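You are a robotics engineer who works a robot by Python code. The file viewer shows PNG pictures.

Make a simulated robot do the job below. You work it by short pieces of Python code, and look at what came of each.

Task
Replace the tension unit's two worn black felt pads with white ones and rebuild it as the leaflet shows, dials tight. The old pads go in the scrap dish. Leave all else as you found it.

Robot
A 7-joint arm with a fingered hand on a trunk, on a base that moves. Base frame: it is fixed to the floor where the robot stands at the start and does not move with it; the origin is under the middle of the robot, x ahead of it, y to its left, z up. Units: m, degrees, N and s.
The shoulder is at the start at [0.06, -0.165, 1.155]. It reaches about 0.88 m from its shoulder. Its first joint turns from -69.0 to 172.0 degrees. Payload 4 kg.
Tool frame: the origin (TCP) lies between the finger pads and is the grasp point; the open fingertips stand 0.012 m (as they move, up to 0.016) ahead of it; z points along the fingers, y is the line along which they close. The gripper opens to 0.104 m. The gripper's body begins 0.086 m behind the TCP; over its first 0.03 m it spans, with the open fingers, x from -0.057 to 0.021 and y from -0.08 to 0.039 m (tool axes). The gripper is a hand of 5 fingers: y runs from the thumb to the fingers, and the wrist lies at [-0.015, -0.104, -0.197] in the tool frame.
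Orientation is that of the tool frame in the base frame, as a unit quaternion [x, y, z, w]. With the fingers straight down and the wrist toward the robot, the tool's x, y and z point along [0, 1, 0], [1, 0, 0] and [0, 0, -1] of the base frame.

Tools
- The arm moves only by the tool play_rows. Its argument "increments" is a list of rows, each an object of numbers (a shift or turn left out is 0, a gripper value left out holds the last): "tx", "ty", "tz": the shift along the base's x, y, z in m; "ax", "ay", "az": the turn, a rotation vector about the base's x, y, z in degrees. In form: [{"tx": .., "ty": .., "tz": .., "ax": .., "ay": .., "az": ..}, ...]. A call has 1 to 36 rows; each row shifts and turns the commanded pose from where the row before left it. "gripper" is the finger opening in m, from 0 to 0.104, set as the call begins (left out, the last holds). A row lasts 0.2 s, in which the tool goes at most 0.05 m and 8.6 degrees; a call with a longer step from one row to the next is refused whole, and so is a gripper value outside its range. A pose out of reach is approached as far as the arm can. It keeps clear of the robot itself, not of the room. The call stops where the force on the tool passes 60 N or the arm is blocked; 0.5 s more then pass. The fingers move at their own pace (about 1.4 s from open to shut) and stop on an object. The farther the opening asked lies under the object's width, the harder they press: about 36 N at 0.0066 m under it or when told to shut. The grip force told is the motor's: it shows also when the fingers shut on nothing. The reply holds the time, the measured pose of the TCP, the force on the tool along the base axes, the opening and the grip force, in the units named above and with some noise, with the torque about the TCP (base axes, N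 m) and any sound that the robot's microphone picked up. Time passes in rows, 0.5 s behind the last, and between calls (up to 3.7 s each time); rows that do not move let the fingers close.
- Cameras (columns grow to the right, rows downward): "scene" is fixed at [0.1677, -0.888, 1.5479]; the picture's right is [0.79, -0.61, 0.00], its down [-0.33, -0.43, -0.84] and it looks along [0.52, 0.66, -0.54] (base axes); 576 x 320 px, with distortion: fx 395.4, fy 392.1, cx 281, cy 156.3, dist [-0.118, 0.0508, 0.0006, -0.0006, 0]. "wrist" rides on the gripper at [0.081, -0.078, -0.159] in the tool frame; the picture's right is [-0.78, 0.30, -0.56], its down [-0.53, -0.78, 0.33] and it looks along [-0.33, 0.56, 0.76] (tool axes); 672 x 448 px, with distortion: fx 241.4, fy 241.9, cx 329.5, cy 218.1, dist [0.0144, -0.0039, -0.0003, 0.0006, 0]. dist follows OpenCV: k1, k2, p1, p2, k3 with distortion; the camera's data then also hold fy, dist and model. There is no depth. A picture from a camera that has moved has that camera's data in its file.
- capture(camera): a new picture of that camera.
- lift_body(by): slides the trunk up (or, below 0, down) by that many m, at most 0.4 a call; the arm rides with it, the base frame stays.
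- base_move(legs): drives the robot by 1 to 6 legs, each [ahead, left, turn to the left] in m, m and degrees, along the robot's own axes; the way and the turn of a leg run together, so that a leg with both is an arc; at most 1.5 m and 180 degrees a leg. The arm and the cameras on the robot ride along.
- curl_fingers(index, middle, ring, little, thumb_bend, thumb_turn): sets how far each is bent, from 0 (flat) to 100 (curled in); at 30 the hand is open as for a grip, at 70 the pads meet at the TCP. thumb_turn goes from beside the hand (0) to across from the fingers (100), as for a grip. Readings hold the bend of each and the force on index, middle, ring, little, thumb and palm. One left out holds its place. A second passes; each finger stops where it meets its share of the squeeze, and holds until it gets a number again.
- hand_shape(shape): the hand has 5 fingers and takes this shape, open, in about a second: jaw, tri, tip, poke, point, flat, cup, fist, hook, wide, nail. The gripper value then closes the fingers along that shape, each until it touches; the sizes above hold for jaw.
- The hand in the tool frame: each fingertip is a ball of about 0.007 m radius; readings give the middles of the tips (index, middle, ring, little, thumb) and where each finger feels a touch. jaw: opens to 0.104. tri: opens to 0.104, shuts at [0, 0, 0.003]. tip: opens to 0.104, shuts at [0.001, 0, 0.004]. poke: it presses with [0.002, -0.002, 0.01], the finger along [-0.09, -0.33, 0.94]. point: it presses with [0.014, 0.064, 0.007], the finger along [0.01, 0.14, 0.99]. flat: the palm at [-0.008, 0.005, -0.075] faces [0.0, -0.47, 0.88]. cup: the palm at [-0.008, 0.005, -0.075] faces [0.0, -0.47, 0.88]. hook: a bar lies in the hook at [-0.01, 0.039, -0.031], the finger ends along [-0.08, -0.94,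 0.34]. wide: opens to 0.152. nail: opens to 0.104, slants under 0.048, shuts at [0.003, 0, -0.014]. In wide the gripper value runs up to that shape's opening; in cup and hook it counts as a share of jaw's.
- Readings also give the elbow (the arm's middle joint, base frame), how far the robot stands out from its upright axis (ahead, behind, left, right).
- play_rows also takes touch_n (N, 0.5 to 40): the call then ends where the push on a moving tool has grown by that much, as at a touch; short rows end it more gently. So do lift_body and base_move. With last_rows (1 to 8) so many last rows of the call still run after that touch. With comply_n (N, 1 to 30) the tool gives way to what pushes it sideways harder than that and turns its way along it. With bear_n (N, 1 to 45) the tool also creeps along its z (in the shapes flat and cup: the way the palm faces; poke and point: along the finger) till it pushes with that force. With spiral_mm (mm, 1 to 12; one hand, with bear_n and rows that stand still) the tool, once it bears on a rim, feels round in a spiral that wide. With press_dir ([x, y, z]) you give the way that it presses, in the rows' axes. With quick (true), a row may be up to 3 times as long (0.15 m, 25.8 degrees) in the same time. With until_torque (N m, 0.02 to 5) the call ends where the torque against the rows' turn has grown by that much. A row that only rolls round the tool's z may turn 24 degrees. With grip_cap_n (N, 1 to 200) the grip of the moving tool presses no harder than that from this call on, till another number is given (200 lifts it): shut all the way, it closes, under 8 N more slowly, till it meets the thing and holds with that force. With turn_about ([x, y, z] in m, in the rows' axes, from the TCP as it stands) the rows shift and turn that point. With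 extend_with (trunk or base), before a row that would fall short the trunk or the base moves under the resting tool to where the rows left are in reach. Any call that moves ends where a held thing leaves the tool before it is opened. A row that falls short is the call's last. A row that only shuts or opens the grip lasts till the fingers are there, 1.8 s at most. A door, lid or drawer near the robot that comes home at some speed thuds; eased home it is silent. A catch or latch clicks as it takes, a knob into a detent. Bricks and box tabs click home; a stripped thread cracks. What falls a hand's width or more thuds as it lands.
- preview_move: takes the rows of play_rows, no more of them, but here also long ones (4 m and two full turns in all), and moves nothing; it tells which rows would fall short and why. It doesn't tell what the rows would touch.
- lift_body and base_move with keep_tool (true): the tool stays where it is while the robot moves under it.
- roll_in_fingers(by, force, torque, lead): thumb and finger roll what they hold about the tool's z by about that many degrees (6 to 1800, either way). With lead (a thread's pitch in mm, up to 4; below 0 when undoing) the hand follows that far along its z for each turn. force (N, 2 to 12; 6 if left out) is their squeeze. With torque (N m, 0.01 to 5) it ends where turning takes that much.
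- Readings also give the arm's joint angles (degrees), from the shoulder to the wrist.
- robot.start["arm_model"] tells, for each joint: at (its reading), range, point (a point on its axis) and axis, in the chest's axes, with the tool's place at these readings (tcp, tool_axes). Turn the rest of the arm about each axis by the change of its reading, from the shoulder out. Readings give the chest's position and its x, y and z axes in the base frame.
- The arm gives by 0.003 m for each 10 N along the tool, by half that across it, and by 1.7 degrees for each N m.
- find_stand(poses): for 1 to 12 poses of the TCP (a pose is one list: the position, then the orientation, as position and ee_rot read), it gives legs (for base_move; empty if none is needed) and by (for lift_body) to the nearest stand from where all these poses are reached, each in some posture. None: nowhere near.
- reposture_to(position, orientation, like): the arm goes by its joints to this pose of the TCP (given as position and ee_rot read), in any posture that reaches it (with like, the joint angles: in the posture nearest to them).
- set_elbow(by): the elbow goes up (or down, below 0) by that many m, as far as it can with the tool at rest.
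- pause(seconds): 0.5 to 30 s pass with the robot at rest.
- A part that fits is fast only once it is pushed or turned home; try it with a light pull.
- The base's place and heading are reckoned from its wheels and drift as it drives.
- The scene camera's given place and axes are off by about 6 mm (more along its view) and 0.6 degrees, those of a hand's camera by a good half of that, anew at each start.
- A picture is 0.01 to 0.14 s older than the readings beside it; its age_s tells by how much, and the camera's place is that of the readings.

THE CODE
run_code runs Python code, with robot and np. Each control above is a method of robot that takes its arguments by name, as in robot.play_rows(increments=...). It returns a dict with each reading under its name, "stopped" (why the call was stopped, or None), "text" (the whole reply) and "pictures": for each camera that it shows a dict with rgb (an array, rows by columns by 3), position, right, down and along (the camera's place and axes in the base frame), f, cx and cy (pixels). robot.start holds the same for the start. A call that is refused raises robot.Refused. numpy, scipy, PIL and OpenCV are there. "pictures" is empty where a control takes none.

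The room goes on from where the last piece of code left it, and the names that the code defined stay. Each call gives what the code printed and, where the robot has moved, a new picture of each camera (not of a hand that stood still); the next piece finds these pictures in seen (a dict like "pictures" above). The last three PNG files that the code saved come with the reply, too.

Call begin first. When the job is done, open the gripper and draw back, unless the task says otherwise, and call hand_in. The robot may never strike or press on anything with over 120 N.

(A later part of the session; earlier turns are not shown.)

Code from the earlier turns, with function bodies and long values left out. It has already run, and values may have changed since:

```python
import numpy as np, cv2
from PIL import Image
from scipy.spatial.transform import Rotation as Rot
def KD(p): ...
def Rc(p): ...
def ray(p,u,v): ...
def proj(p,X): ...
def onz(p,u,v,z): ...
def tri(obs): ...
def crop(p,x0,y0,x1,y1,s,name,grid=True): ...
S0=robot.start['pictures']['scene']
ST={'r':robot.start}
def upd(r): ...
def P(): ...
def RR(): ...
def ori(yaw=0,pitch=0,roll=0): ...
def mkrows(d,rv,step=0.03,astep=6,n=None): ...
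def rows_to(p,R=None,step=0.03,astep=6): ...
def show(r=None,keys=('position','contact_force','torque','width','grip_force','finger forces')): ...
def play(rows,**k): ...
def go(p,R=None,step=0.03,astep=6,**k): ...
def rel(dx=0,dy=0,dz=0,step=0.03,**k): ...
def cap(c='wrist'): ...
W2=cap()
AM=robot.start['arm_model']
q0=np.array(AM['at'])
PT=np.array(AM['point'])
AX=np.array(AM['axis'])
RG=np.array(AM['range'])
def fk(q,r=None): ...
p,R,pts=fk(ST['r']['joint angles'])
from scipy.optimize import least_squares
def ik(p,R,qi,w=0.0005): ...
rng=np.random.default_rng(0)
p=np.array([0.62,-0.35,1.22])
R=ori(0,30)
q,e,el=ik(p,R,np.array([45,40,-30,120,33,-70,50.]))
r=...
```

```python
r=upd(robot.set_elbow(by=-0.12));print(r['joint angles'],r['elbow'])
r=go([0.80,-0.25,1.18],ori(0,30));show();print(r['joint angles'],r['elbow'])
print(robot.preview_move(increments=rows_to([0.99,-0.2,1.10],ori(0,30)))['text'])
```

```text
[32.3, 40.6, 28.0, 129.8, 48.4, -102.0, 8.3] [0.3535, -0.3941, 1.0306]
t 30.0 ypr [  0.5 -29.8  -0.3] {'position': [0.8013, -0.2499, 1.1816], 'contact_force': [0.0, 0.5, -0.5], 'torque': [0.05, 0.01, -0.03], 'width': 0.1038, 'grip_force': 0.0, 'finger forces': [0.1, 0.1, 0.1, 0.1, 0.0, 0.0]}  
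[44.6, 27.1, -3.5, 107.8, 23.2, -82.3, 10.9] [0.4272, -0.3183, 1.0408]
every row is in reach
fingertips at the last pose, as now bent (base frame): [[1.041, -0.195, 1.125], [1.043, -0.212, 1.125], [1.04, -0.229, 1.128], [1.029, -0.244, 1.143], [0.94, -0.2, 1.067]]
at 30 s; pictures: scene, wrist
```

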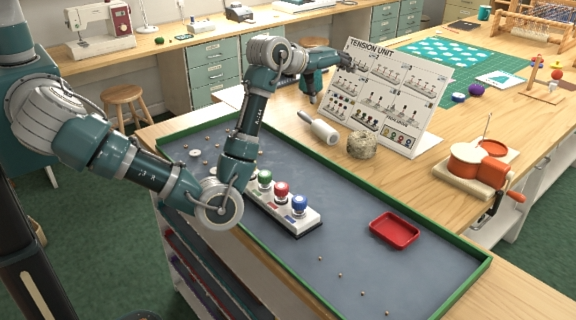

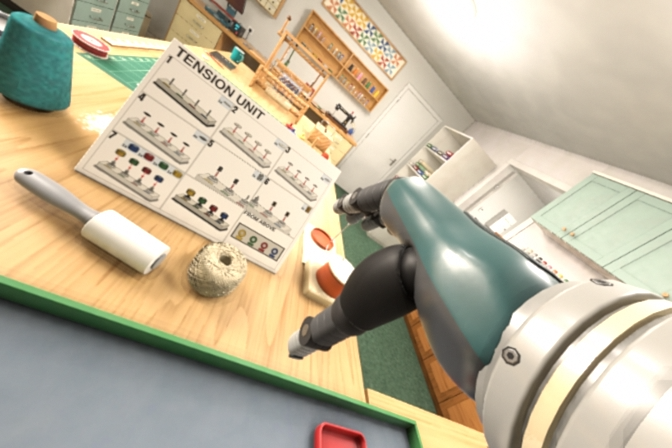

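```python
W3=seen['wrist']
LTR=tri([(S0,454,70),(W2,380,148),(W3,341,171)]);LTL=tri([(S0,349,36),(W3,176,38)]);LBL=tri([(S0,317,112),(W2,124,138),(W3,75,169)]);LBR=tri([(S0,411.5,159),(W2,309,250),(W3,275,274)])
print(LTL,LTR,LBL,LBR)
r=upd(robot.set_elbow(by=0.08));print(r['joint angles'],r['elbow'])
r=go([1.0,-0.2,1.10],ori(0,30));show();print(r['joint angles'],r['elbow'])
W4=cap();print(W4['position'])
```

```text
(array([1.2543, 0.0982, 1.1417]), [0.0006, 0.0006]) (array([ 1.2551, -0.3342,  1.1408]), [0.0002, 0.0006, 0.0005]) (array([1.1008, 0.0941, 0.8704]), [0.0068, 0.0029, 0.0038]) (array([ 1.104 , -0.3387,  0.8769]), [0.0071, 0.0027, 0.0046])
[53.0, 50.1, -28.2, 107.8, 34.9, -69.8, 33.7] [0.3995, -0.4203, 1.1219]
t 33.5 ypr [ -0.1 -30.3   0. ] {'position': [0.9983, -0.2017, 1.1], 'contact_force': [0.8, -0.4, 0.5], 'torque': [-0.02, 0.02, -0.02], 'width': 0.1038, 'grip_force': 0.1, 'finger forces': [0.1, 0.0, 0.0, 0.0, 0.1, 0.0]}  
[66.3, 22.3, -37.5, 54.9, 24.3, -43.0, 21.6] [0.5011, -0.282, 1.1328]
[ 0.8508 -0.1184  1.1962]
at 34 s; pictures: scene, wrist
```

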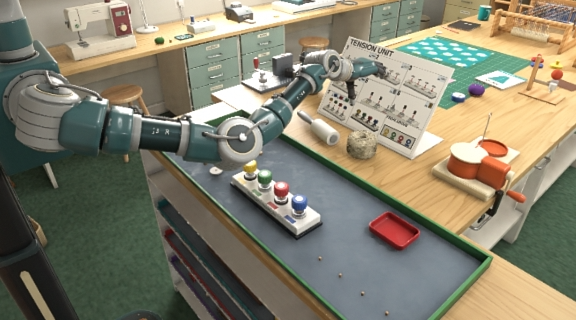

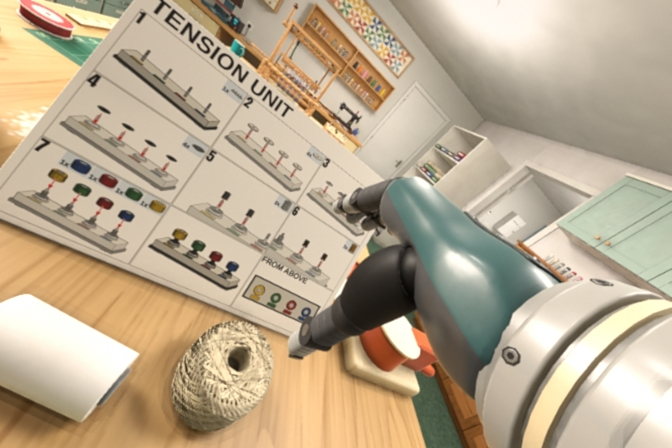

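```python
def rect(p,O,U,V,w,h,res):
    us=np.arange(0,w,res);vs=np.arange(0,h,res)
    uu,vv=np.meshgrid(us,vs);X=O+uu[...,None]*U+vv[...,None]*V
    Xc=(X.reshape(-1,3)-np.array(p['position']))@Rc(p)
    x=Xc[:,0]/Xc[:,2];y=Xc[:,1]/Xc[:,2];k1,k2,p1,p2,k3=p['dist'];r2=x*x+y*y;g=1+k1*r2+k2*r2*r2
    u=(x*g+2*p1*x*y+p2*(r2+2*x*x))*p['f']+p['cx'];v=(y*g+p1*(r2+2*y*y)+2*p2*x*y)*p.get('fy',p['f'])+p['cy']
    u[Xc[:,2]<0.01]=-10
    return cv2.remap(p['rgb'],u.reshape(uu.shape).astype('f4'),v.reshape(uu.shape).astype('f4'),cv2.INTER_CUBIC)
LO=LTL[0];LU=np.array([0,-1,0.]);LV=np.array([-0.151,0,-0.267]);LV/=np.linalg.norm(LV)
Image.fromarray(rect(W4,LO-0.01*LU-.01*LV,LU,LV,0.46,0.33,0.0003)).save('l.png')
```

```text
at 34 s; pictures: l.png
```

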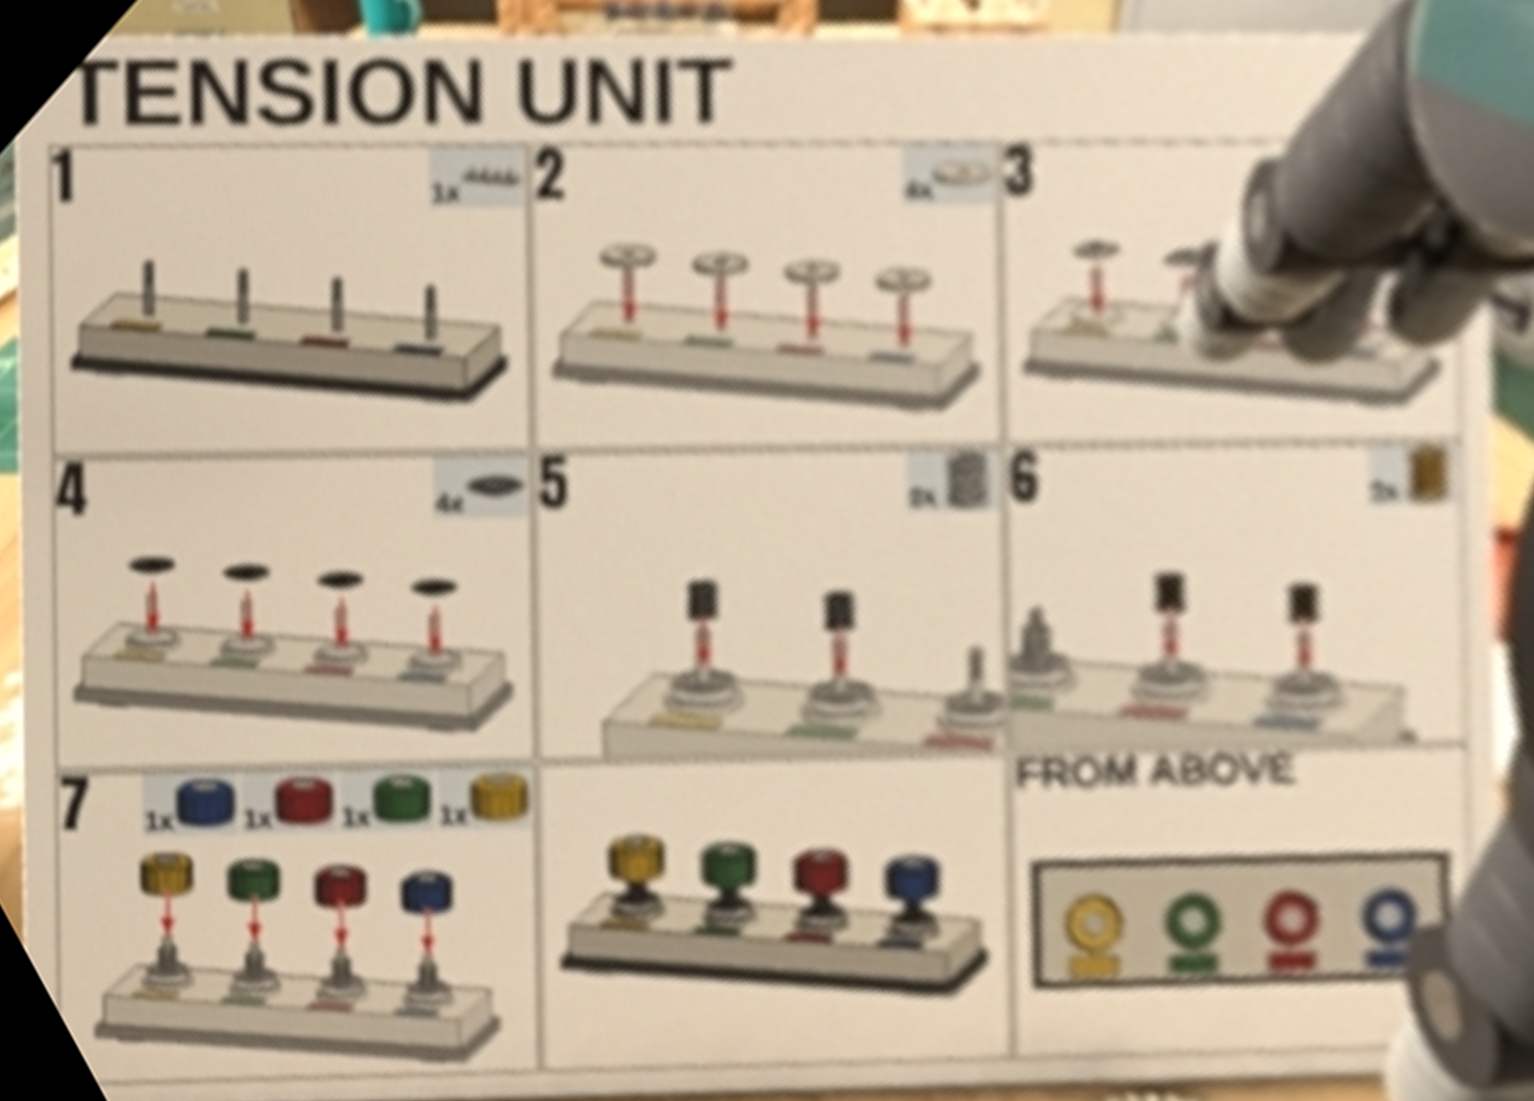

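```python
print(tri([(S0,490,113),(W2,362,180)]), onz(S0,478,172,0.93))
print(robot.preview_move(increments=rows_to([1.02,-0.34,1.10],ori(-15,18)))['text'])
r=go([1.02,-0.34,1.10],ori(-15,18));show();print(r['joint angles'],r['elbow'])
W5=cap();print(W5['position'])
Image.fromarray(rect(W5,LO-0.01*LU-.01*LV,LU,LV,0.46,0.33,0.0003)).save('l.png')
```

```text
(array([ 1.4028, -0.4184,  0.9923]), [0.0058, 0.0058]) [ 1.1359 -0.5371  0.93  ]
would fall short: row 5 (row 5: the arm is stretched; short by 0.023 m and 3.0 degrees; no clear posture reaches the last pose from here; it does with the base 0.1 m ahead and 0.0 to the left; with extend_with the robot looks for a place from which the rows are in reach)
fingertips at the last pose, as now bent (base frame): [[1.076, -0.348, 1.114], [1.073, -0.364, 1.114], [1.068, -0.381, 1.117], [1.056, -0.393, 1.135], [0.967, -0.324, 1.079]]
t 35.0 ypr [-12.5 -20.    0.2] {'position': [1.0207, -0.3175, 1.0973], 'contact_force': [0.0, 0.3, -0.3], 'torque': [0.0, 0.03, -0.03], 'width': 0.1038, 'grip_force': 0.1, 'finger forces': [0.0, 0.1, 0.0, 0.0, 0.1, 0.0]}  
[88.7, 12.7, -34.2, 3.6, 31.1, -34.5, 4.1] [0.5358, -0.2248, 1.258]
[ 0.9121 -0.2099  1.2197]
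at 35 s; pictures: scene, wrist, l.png
```

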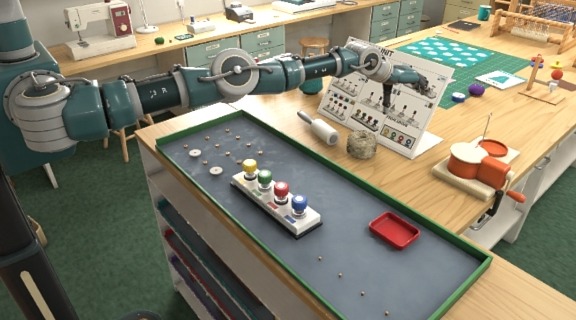

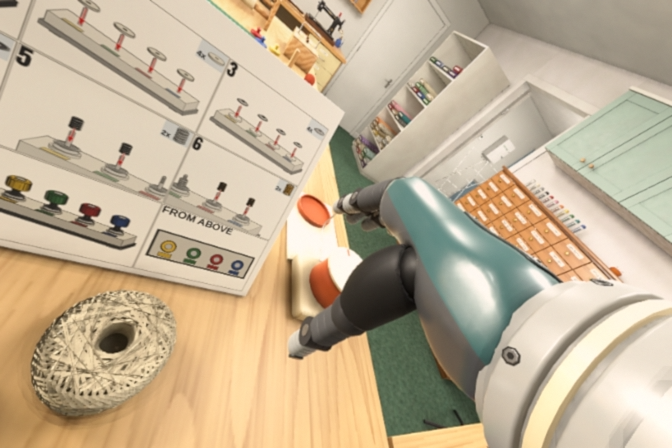

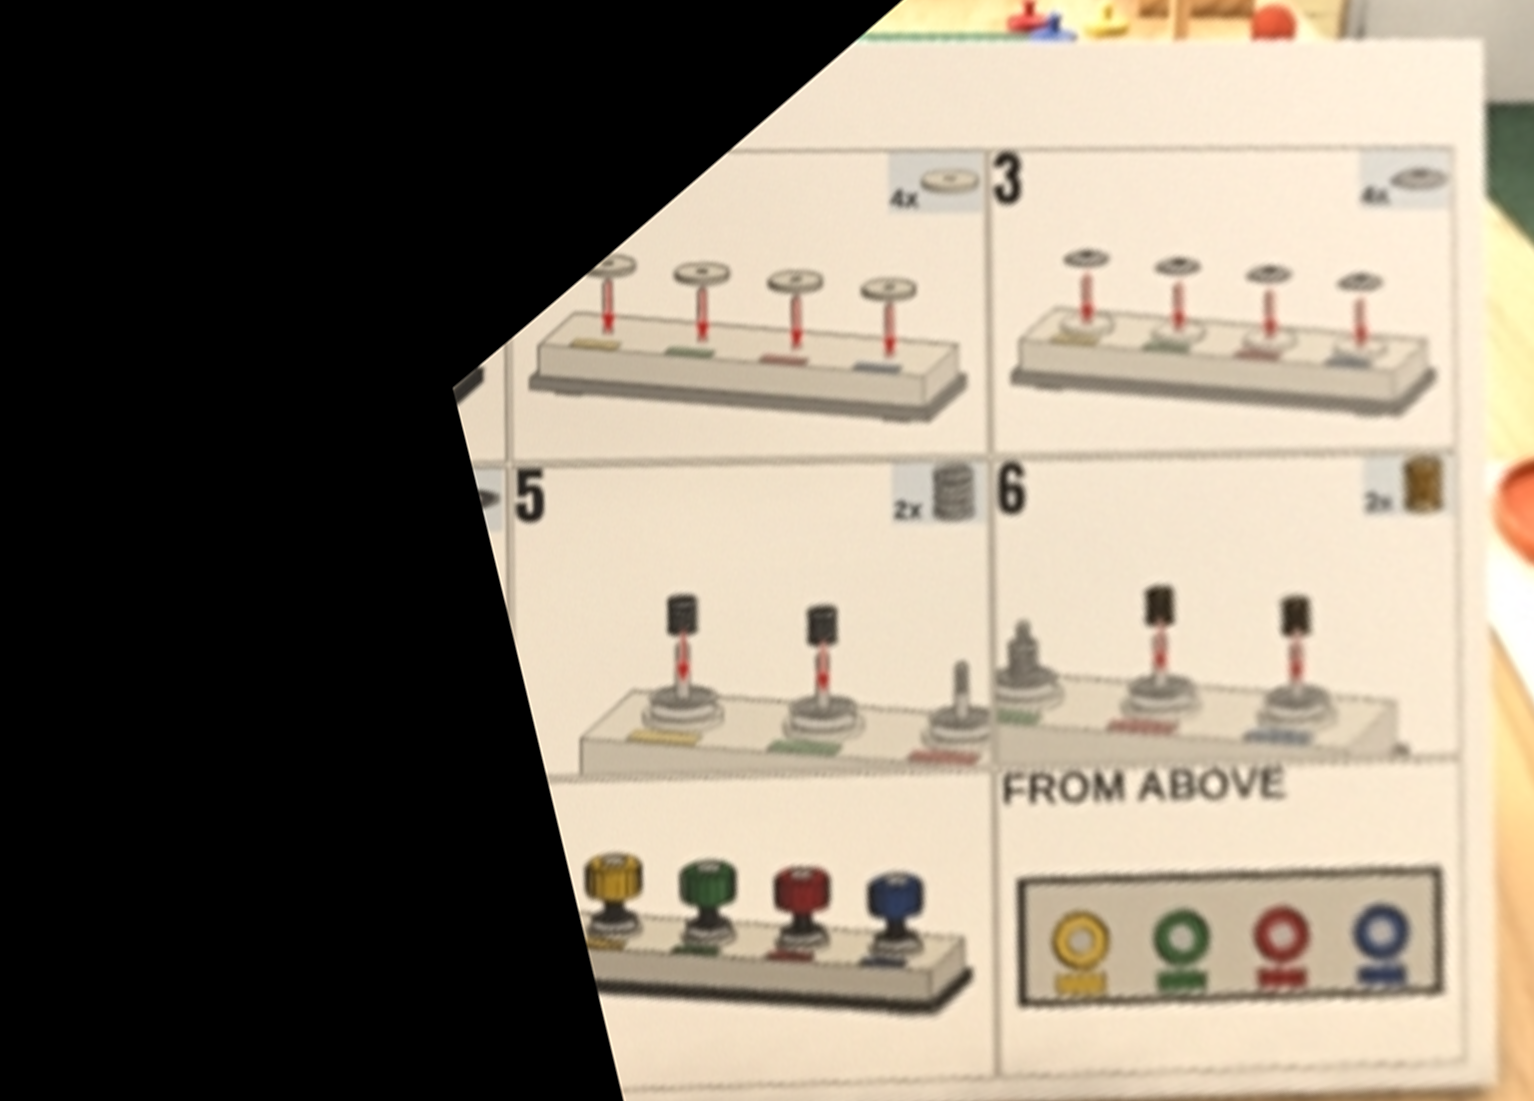

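```python
r=go([0.85,-0.28,1.15],ori(0,20));show();print(r['joint angles'],r['elbow'])
r=go([0.66,-0.26,1.05],ori(0,15));show();print(r['joint angles'],r['elbow'])
V=[cap()]
crop(V[-1],20,150,340,400,5,'w.png')
```

```text
t 37.4 ypr [ -0.5 -20.3  -0.2] {'position': [0.8452, -0.2757, 1.148], 'contact_force': [-0.6, 0.0, -0.9], 'torque': [0.01, 0.04, 0.04], 'width': 0.1038, 'grip_force': 0.1, 'finger forces': [0.0, 0.0, 0.1, 0.0, 0.0, 0.0]}  
[60.1, 46.8, -34.9, 91.1, 41.2, -69.0, 26.4] [0.4205, -0.4023, 1.1408]
t 39.5 ypr [  0.3 -14.9   0.4] {'position': [0.6615, -0.2575, 1.0519], 'contact_force': [0.2, 0.5, 0.0], 'torque': [0.0, -0.04, 0.03], 'width': 0.1038, 'grip_force': 0.0, 'finger forces': [0.0, 0.1, 0.0, 0.1, 0.0, 0.0]}  
[27.2, 71.1, -26.9, 127.8, 39.5, -65.2, 50.3] [0.2757, -0.483, 1.1556]
at 40 s; pictures: scene, wrist, w.png
```

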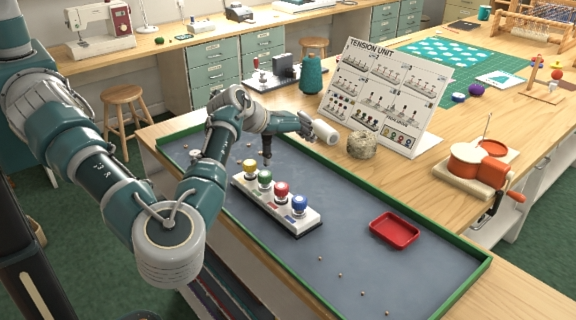

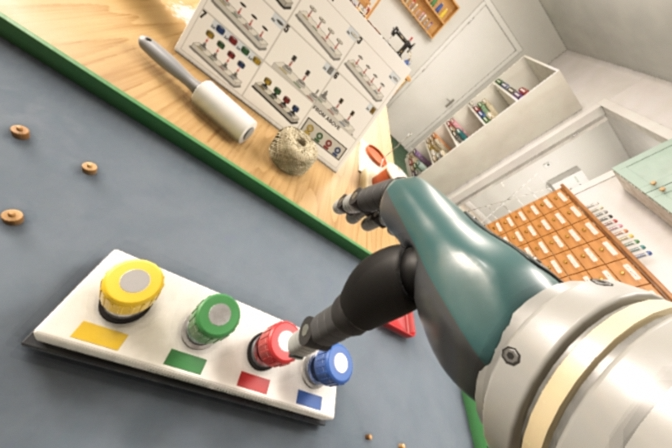

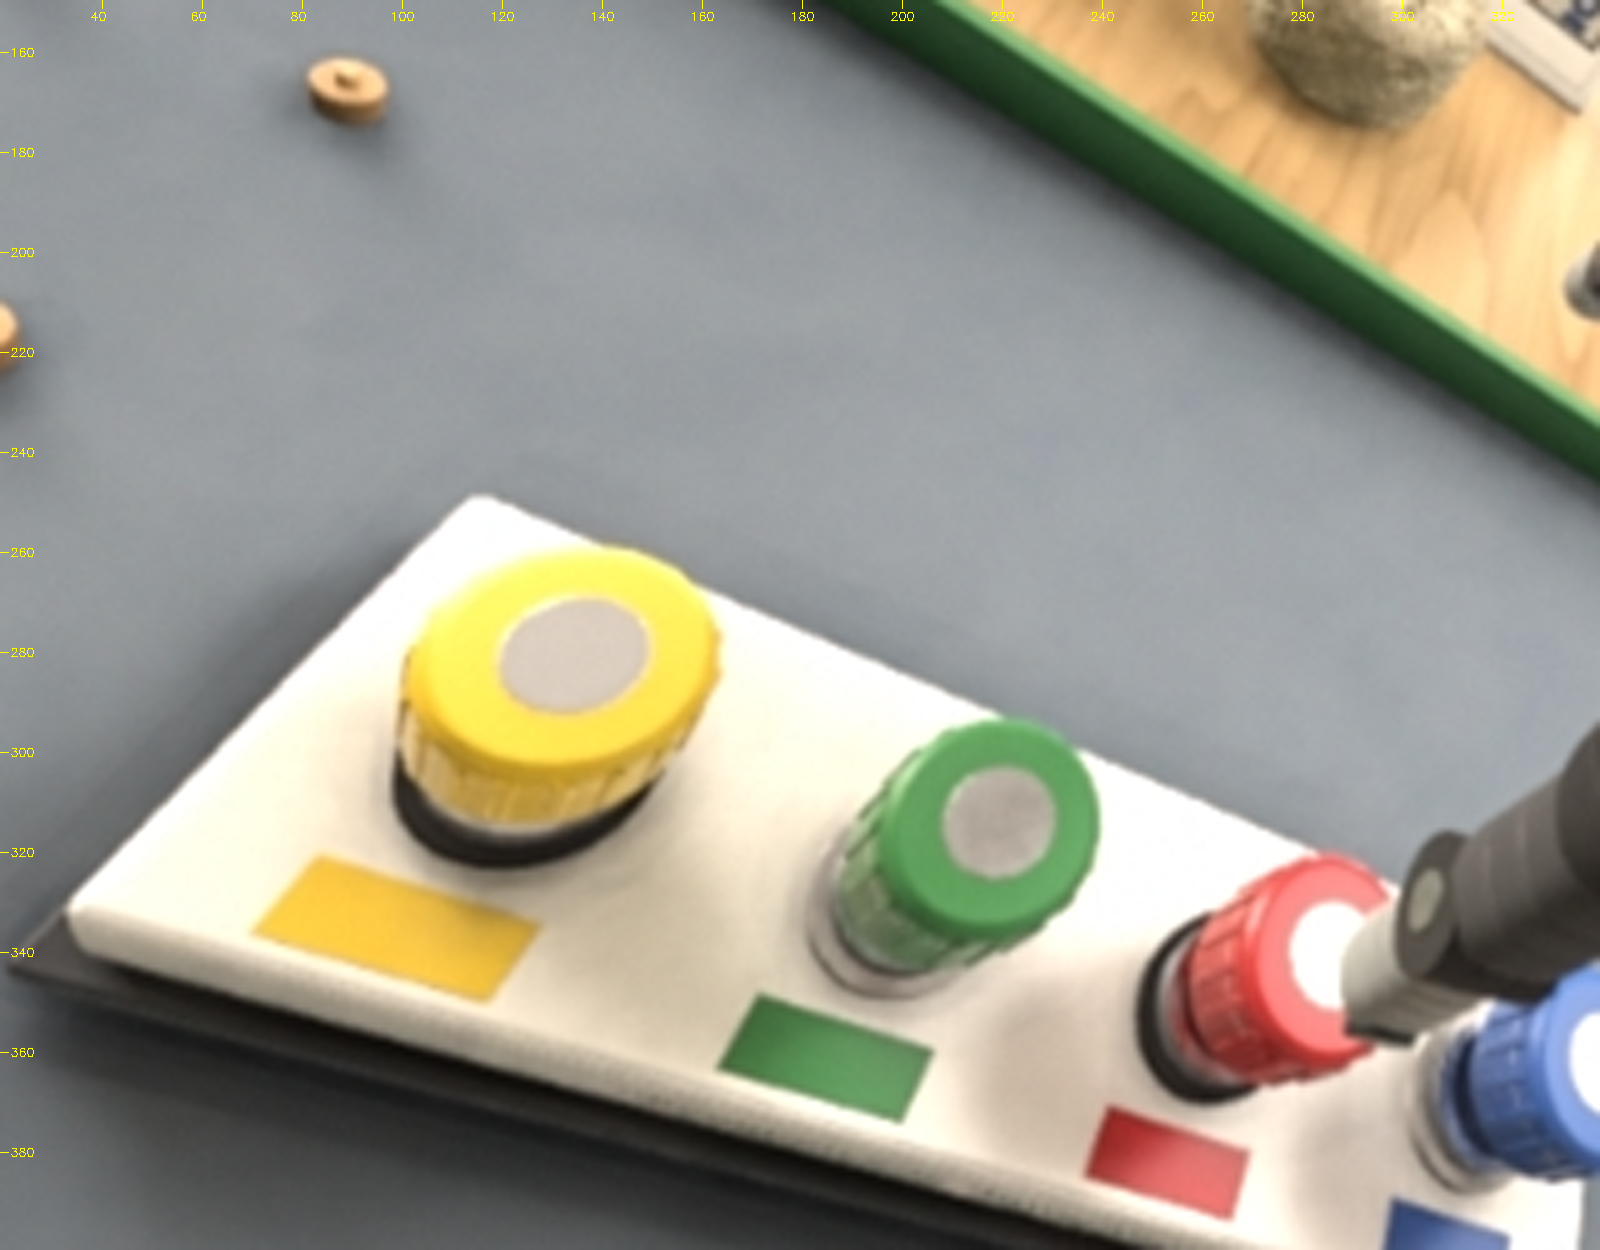

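```python
def capv():
    r=robot.capture(camera='wrist');p=r['pictures']['wrist']
    p=dict(p); p['tcp']=np.array(r.get('position',ST['r']['position']));p['quat']=np.array(r.get('ee_rot',ST['r']['ee_rot']));return p
print(robot.capture(camera='wrist').keys())
V=[capv()]
poses=[([0.62,-0.33,1.03],ori(0,0)),([0.62,-0.36,1.05],ori(-30,10)),([0.66,-0.38,1.04],ori(-50,20)),([0.64,-0.28,1.10],ori(-15,-10)),([0.66,-0.28,1.04],ori(30,5)),([0.66,-0.22,1.05],ori(55,15)),([0.60,-0.22,1.04],ori(10,10,-15))]
for p,R in poses:
    t=robot.preview_move(increments=rows_to(p,R))['text']
    if not t.startswith('every'): print('skip',p,t[:150]);continue
    go(p,R);upd(robot.pause(seconds=0.5));show(keys=('position','joint angles','elbow'));V.append(capv())
def sheet(ims,name,cols=3,s=1):
    ims=[cv2.resize(i,None,fx=s,fy=s,interpolation=cv2.INTER_CUBIC) if s!=1 else i for i in ims]
    h=max(i.shape[0] for i in ims);w=max(i.shape[1] for i in ims)
    rows=(len(ims)+cols-1)//cols;o=np.zeros((rows*h,cols*w,3),'u1')
    for k,i in enumerate(ims): o[k//cols*h:k//cols*h+i.shape[0],k%cols*w:k%cols*w+i.shape[1]]=i
    Image.fromarray(o).save(name)
sheet([v['rgb'] for v in V],'v.png')
```

```text
dict_keys(['stopped', 'text', 'taken', 'pictures'])
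t 41.2 ypr [-0.1  0.4 -0.1] {'position': [0.6196, -0.3334, 1.029], 'joint angles': [23.0, 85.2, -25.1, 120.9, 62.7, -60.6, 39.1], 'elbow': [0.2347, -0.5007, 1.2287]}  
t 43.2 ypr [-30.  -10.4  -0.1] {'position': [0.6204, -0.3608, 1.052], 'joint angles': [22.8, 82.8, -24.6, 129.3, 37.9, -79.5, 75.8], 'elbow': [0.243, -0.4983, 1.2139]}  
t 45.0 ypr [-49.7 -19.7  -0.2] {'position': [0.6596, -0.3789, 1.039], 'joint angles': [31.5, 64.3, -33.3, 122.0, 13.7, -100.2, 81.9], 'elbow': [0.3015, -0.4671, 1.1297]}  
t 47.5 ypr [-15.2  10.    0.1] {'position': [0.6393, -0.2802, 1.1016], 'joint angles': [50.9, 59.7, -29.0, 116.1, 58.7, -105.2, 50.3], 'elbow': [0.3576, -0.4525, 1.1541]}  
t 49.9 ypr [29.7 -5.1  0.1] {'position': [0.6627, -0.2804, 1.0392], 'joint angles': [27.4, 69.9, -20.0, 111.6, 76.9, -62.2, -1.2], 'elbow': [0.2807, -0.4831, 1.1551]}  
t 51.9 ypr [ 55. -15.   0.] {'position': [0.6596, -0.2204, 1.0498], 'joint angles': [27.9, 63.1, -18.1, 107.5, 96.1, -62.5, -32.0], 'elbow': [0.2963, -0.4661, 1.1228]}  
t 54.5 ypr [ 10.2  -9.7 -15. ] {'position': [0.5988, -0.2197, 1.0389], 'joint angles': [24.9, 60.8, -26.0, 140.5, 30.2, -87.6, 38.8], 'elbow': [0.2948, -0.4583, 1.1054]}
at 55 s; pictures: scene, wrist
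```

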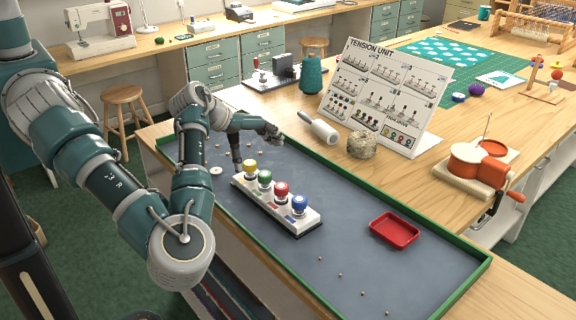

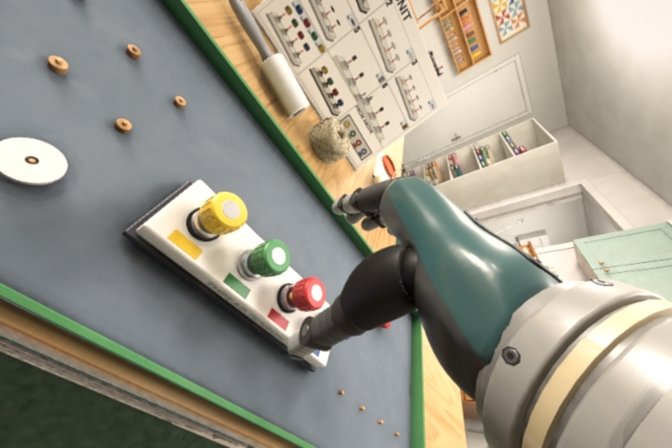

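View /workdir/runs/start0/v.png

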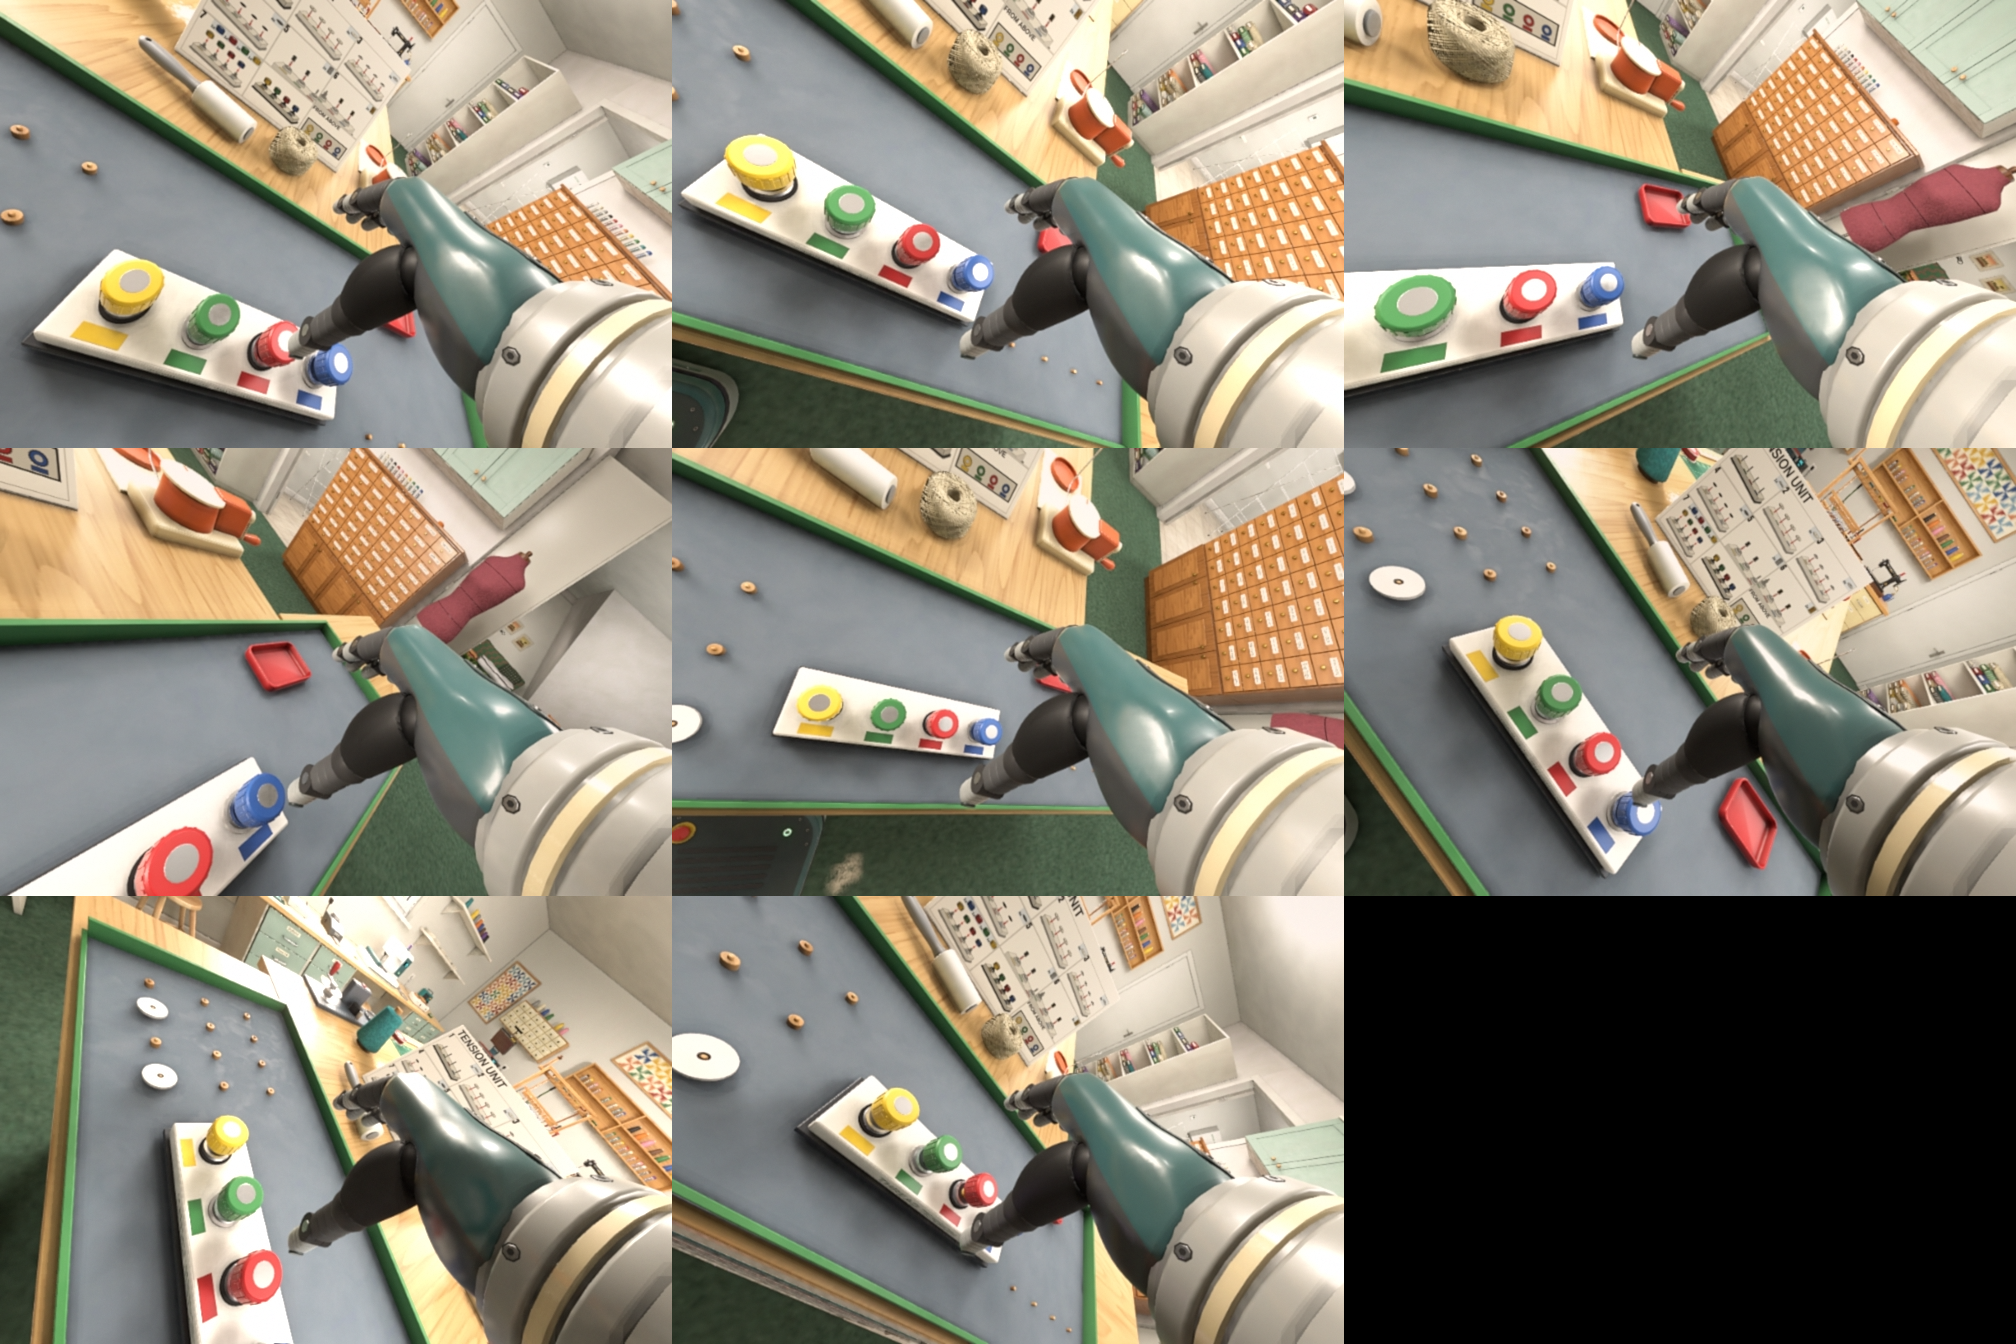

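```python
F={}
F['Ly']=tri([(V[0],99,335),(V[1],743-672,211),(V[5],1481-1344,665-448)])
F['Lg']=tri([(V[0],185,361),(V[1],829-672,245),(V[5],1522-1344,722-448)])
F['Lr']=tri([(V[0],253,382),(V[1],895-672,276),(V[5],1561-1344,779-448)])
F['Lb']=tri([(V[0],309,399),(V[1],950-672,302),(V[5],1601-1344,835-448)])
F['Cy']=tri([(V[0],134,280),(V[1],761-672,155),(V[5],1519-1344,632-448)])
F['Cg']=tri([(V[0],219,314),(V[1],851-672,203),(V[5],1564-1344,690-448)])
F['Cr']=tri([(V[2],1533-1344,288),(V[1],923-672,240),(V[5],1603-1344,748-448)])
F['Cb']=tri([(V[2],1605-1344,282),(V[1],982-672,271),(V[3],267,795-448)])
for k in F: print(k,F[k])
F={k:v[0] for k,v in F.items()}
def top(p,c,half=0.03,res=0.0002):
    # image x = -Y, image y = -X
    O=np.array(c)+np.array([half,half,0]);return rect(p,O,np.array([0,-1.,0]),np.array([-1.,0,0]),2*half-1e-9,2*half-1e-9,res)
sheet([top(v,F[k],0.025,0.00025) for k in F for v in V],'v.png',cols=len(V))
```

```text
Ly (array([ 0.5962, -0.1497,  0.9194]), [0.0018, 0.0017, 0.0012])
Lg (array([ 0.5997, -0.2158,  0.9191]), [0.0006, 0.001, 0.0015])
Lr (array([ 0.6013, -0.2817,  0.9184]), [0.0012, 0.0004, 0.0015])
Lb (array([ 0.6035, -0.3481,  0.918 ]), [0.0016, 0.0009, 0.0009])
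Cy (array([ 0.6253, -0.1492,  0.9672]), [0.0008, 0.0006, 0.0014])
Cg (array([ 0.6273, -0.2151,  0.9694]), [0.0002, 0.0007, 0.0008])
Cr (array([ 0.6279, -0.2789,  0.9734]), [0.0004, 0.002, 0.0019])
Cb (array([ 0.6312, -0.3453,  0.9693]), [0.0031, 0.0033, 0.0003])
at 55 s; pictures: v.png
```

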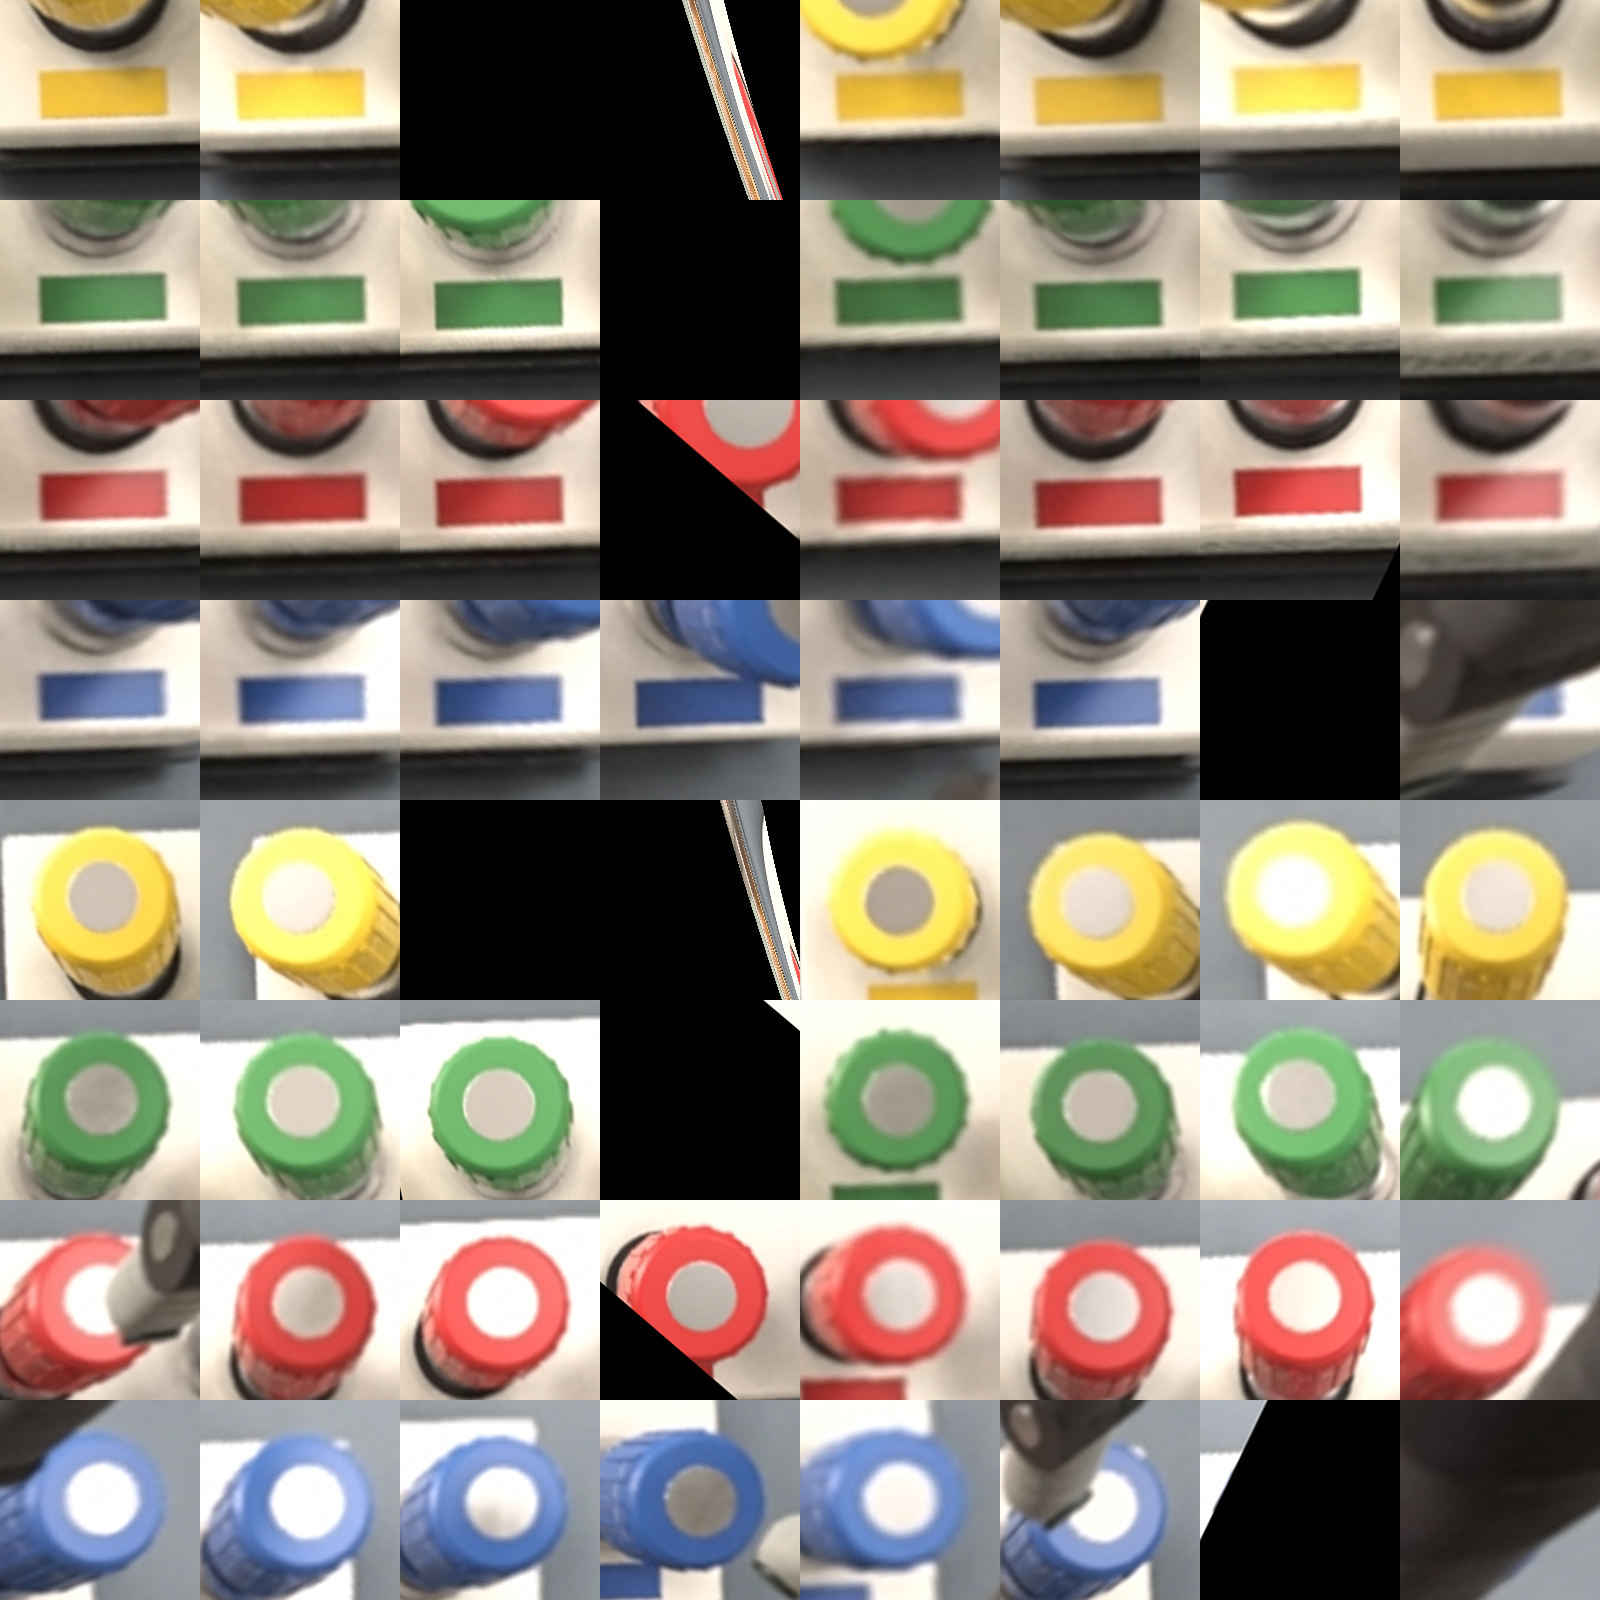

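```python
from scipy import ndimage as ndi
def blob(p,c,kind,half=0.025,res=0.00025):
    im=top(p,c,half,res).astype(float)
    if (im.sum(2)==0)[50:150,30:170].any(): return None
    sat=(im.max(2)-im.min(2))/(im.max(2)+1)
    sat=ndi.gaussian_filter(sat,1)
    n=im.shape[0]//2
    if kind=='L':
        ref=np.median(sat[n-10:n+10,n-40:n+40]);m=sat>(ref+0.15)/2
    else:
        yy,xx=np.mgrid[:2*n,:2*n];rr=np.hypot(yy-n,xx-n)
        ref=np.median(sat[(rr>45)&(rr<55)]);m=sat<(ref+np.median(sat[rr<15]))/2
    lab,_=ndi.label(m);l=lab[n,n]
    if l==0:return None
    m=lab==l;a=m.sum()*res*res*1e6
    y,x=ndi.center_of_mass(m)
    if kind=='L' and not(320<a<430):return None
    if kind=='C' and not(200<a<290):return None
    X=np.array(c)+np.array([half-y*res,half-x*res,0]);return proj(p,X)[0],a
OBS=[]
bad={('Cr',0),('Cb',5),('Lb',3),('Lb',7),('Cb',7),('Lr',3)}
for k in F:
    for i,v in enumerate(V):
        if (k,i) in bad: continue
        b=blob(v,F[k],k[0])
        if b is not None: OBS.append((k,i,b[0]))
print(len(OBS))
# tool pose from the camera data (nominal mount)
def mount(v):
    Rt=Rot.from_quat(v['quat']).as_matrix();return Rt.T@(v['position']-v['tcp']),Rt.T@Rc(v)
for v in V: m=mount(v);print(m[0],Rot.from_matrix(m[1]).as_rotvec(degrees=True))
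def corr(v,c):
    w=dict(v);R=Rc(v);w['position']=np.array(v['position'])+R@c[:3]
    R2=R@Rot.from_rotvec(c[3:6]).as_matrix();w['right'],w['down'],w['along']=R2.T;return w
def ba(V,OBS,F,sp=0.0002,sr=0.03):
    keys=list(F);nv=len(V)
    def f(x):
        c=x[:6];X=x[6:6+3*len(keys)].reshape(-1,3);e=x[6+3*len(keys):].reshape(nv,6)
        W=[corr(v,c+e[i]) for i,v in enumerate(V)]
        r=[(proj(W[i],X[keys.index(k)])[0]-uv)/0.3 for k,i,uv in OBS]
        return np.r_[np.ravel(r),c[:3]/0.004,c[3:]/np.radians(0.4),(e[:,:3]/sp).ravel(),(e[:,3:]/np.radians(sr)).ravel()]
    x0=np.r_[np.zeros(6),np.ravel([F[k] for k in keys]),np.zeros(6*nv)]
    s=least_squares(f,x0,x_scale=0.001,loss='soft_l1')
    cov=np.linalg.inv(s.jac.T@s.jac);sd=np.sqrt(np.diag(cov))
    print('rms px',np.sqrt(np.mean(s.fun[:2*len(OBS)]**2))*0.3,'c',s.x[:3]*1000,np.degrees(s.x[3:6]),'sd',sd[:3]*1000,np.degrees(sd[3:6]))
    e=s.x[6+3*len(keys):].reshape(nv,6);print(np.c_[e[:,:3]*1000,np.degrees(e[:,3:])].round(2))
    X=s.x[6:6+3*len(keys)].reshape(-1,3)
    for i,k in enumerate(keys): print(k,X[i],sd[6+3*i:9+3*i]*1000)
    return s.x[:6],dict(zip(keys,X))
CAL,F2=ba(V,OBS,F,0.0004,0.08)
```

```text
41
[ 0.0804 -0.0772 -0.1581] [-38.6483  38.5495 143.6944]
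[ 0.0813 -0.0776 -0.1593] [-38.6139  38.6678 143.5838]
[ 0.0832 -0.0792 -0.159 ] [-38.8254  38.4401 143.6112]
[ 0.0814 -0.0782 -0.1596] [-38.5951  38.5092 143.7128]
[ 0.0819 -0.0776 -0.1587] [-38.7716  38.556  143.5836]
[ 0.0825 -0.0795 -0.1582] [-38.8225  38.5842 143.6148]
[ 0.0815 -0.0778 -0.1583] [-38.7508  38.5344 143.5213]
[ 0.0824 -0.0762 -0.1597] [-38.5197  38.4215 143.4435]
Traceback (most recent call last):
  File "code19", line 51, in <module>
    CAL,F2=ba(V,OBS,F,0.0004,0.08)
           ~~^^^^^^^^^^^^^^^^^^^^^
  File "code19", line 45, in ba
    cov=np.linalg.inv(s.jac.T@s.jac);sd=np.sqrt(np.diag(cov))
numpy.linalg.LinAlgError: Singular matrix
at 55 s; pictures: none, as the robot has not moved
```

```python
cs=[cap() for _ in range(8)]
print(np.array([c['position'] for c in cs]))
print(np.array([Rot.from_matrix(Rc(c)@Rc(cs[0]).T).as_rotvec(degrees=True) for c in cs]))
rs=[robot.pause(seconds=0.5) for _ in range(6)];upd(rs[-1])
print(np.array([r['position']+r['ee_rot'] for r in rs]));print([r['time_s'] for r in rs])
print(np.array([r['joint angles'] for r in rs]))
print([(k,i) for k,i,_ in OBS])
```

```text
[[ 0.4813 -0.118   1.157 ]
 [ 0.4813 -0.118   1.157 ]
 [ 0.4813 -0.118   1.157 ]
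 [ 0.4813 -0.118   1.157 ]
 [ 0.4813 -0.118   1.157 ]
 [ 0.4813 -0.118   1.157 ]
 [ 0.4813 -0.118   1.157 ]
 [ 0.4813 -0.118   1.157 ]]
[[-0. -0. -0.]
 [-0. -0. -0.]
 [-0. -0. -0.]
 [-0. -0. -0.]
 [-0. -0. -0.]
 [-0. -0. -0.]
 [-0. -0. -0.]
 [-0. -0. -0.]]
[[ 0.5988 -0.2197  1.0389  0.642   0.751  -0.019   0.154 ]
 [ 0.5988 -0.2197  1.0389  0.641   0.752  -0.019   0.154 ]
 [ 0.5988 -0.2198  1.0389  0.642   0.751  -0.019   0.154 ]
 [ 0.5988 -0.2198  1.0389  0.642   0.751  -0.019   0.154 ]
 [ 0.5988 -0.2197  1.0389  0.641   0.752  -0.019   0.154 ]
 [ 0.5988 -0.2197  1.0389  0.641   0.752  -0.019   0.154 ]]
[55.0, 55.5, 56.0, 56.6, 57.1, 57.6]
[[ 24.9  60.8 -26.  140.5  30.2 -87.6  38.7]
 [ 24.9  60.8 -26.  140.5  30.2 -87.6  38.7]
 [ 24.9  60.8 -26.  140.5  30.2 -87.6  38.7]
 [ 24.9  60.8 -26.  140.5  30.2 -87.6  38.7]
 [ 24.9  60.8 -26.  140.5  30.2 -87.6  38.7]
 [ 24.9  60.8 -26.  140.5  30.2 -87.6  38.7]]
[('Ly', 0), ('Ly', 1), ('Ly', 4), ('Ly', 5), ('Ly', 6), ('Ly', 7), ('Lg', 0), ('Lg', 1), ('Lg', 2), ('Lg', 5), ('Lg', 6), ('Lr', 0), ('Lr', 1), ('Lr', 2), ('Lr', 4), ('Lr', 5), ('Lr', 6), ('Lr', 7), ('Cy', 0), ('Cy', 1), ('Cy', 4), ('Cy', 5), ('Cy', 6), ('Cy', 7), ('Cg', 0), ('Cg', 1), ('Cg', 2), ('Cg', 4), ('Cg', 5), ('Cg', 6), ('Cg', 7), ('Cr', 1), ('Cr', 2), ('Cr', 4), ('Cr', 5), ('Cr', 6), ('Cr', 7), ('Cb', 0), ('Cb', 1), ('Cb', 2), ('Cb', 3)]
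at 58 s; pictures: scene, wrist
```

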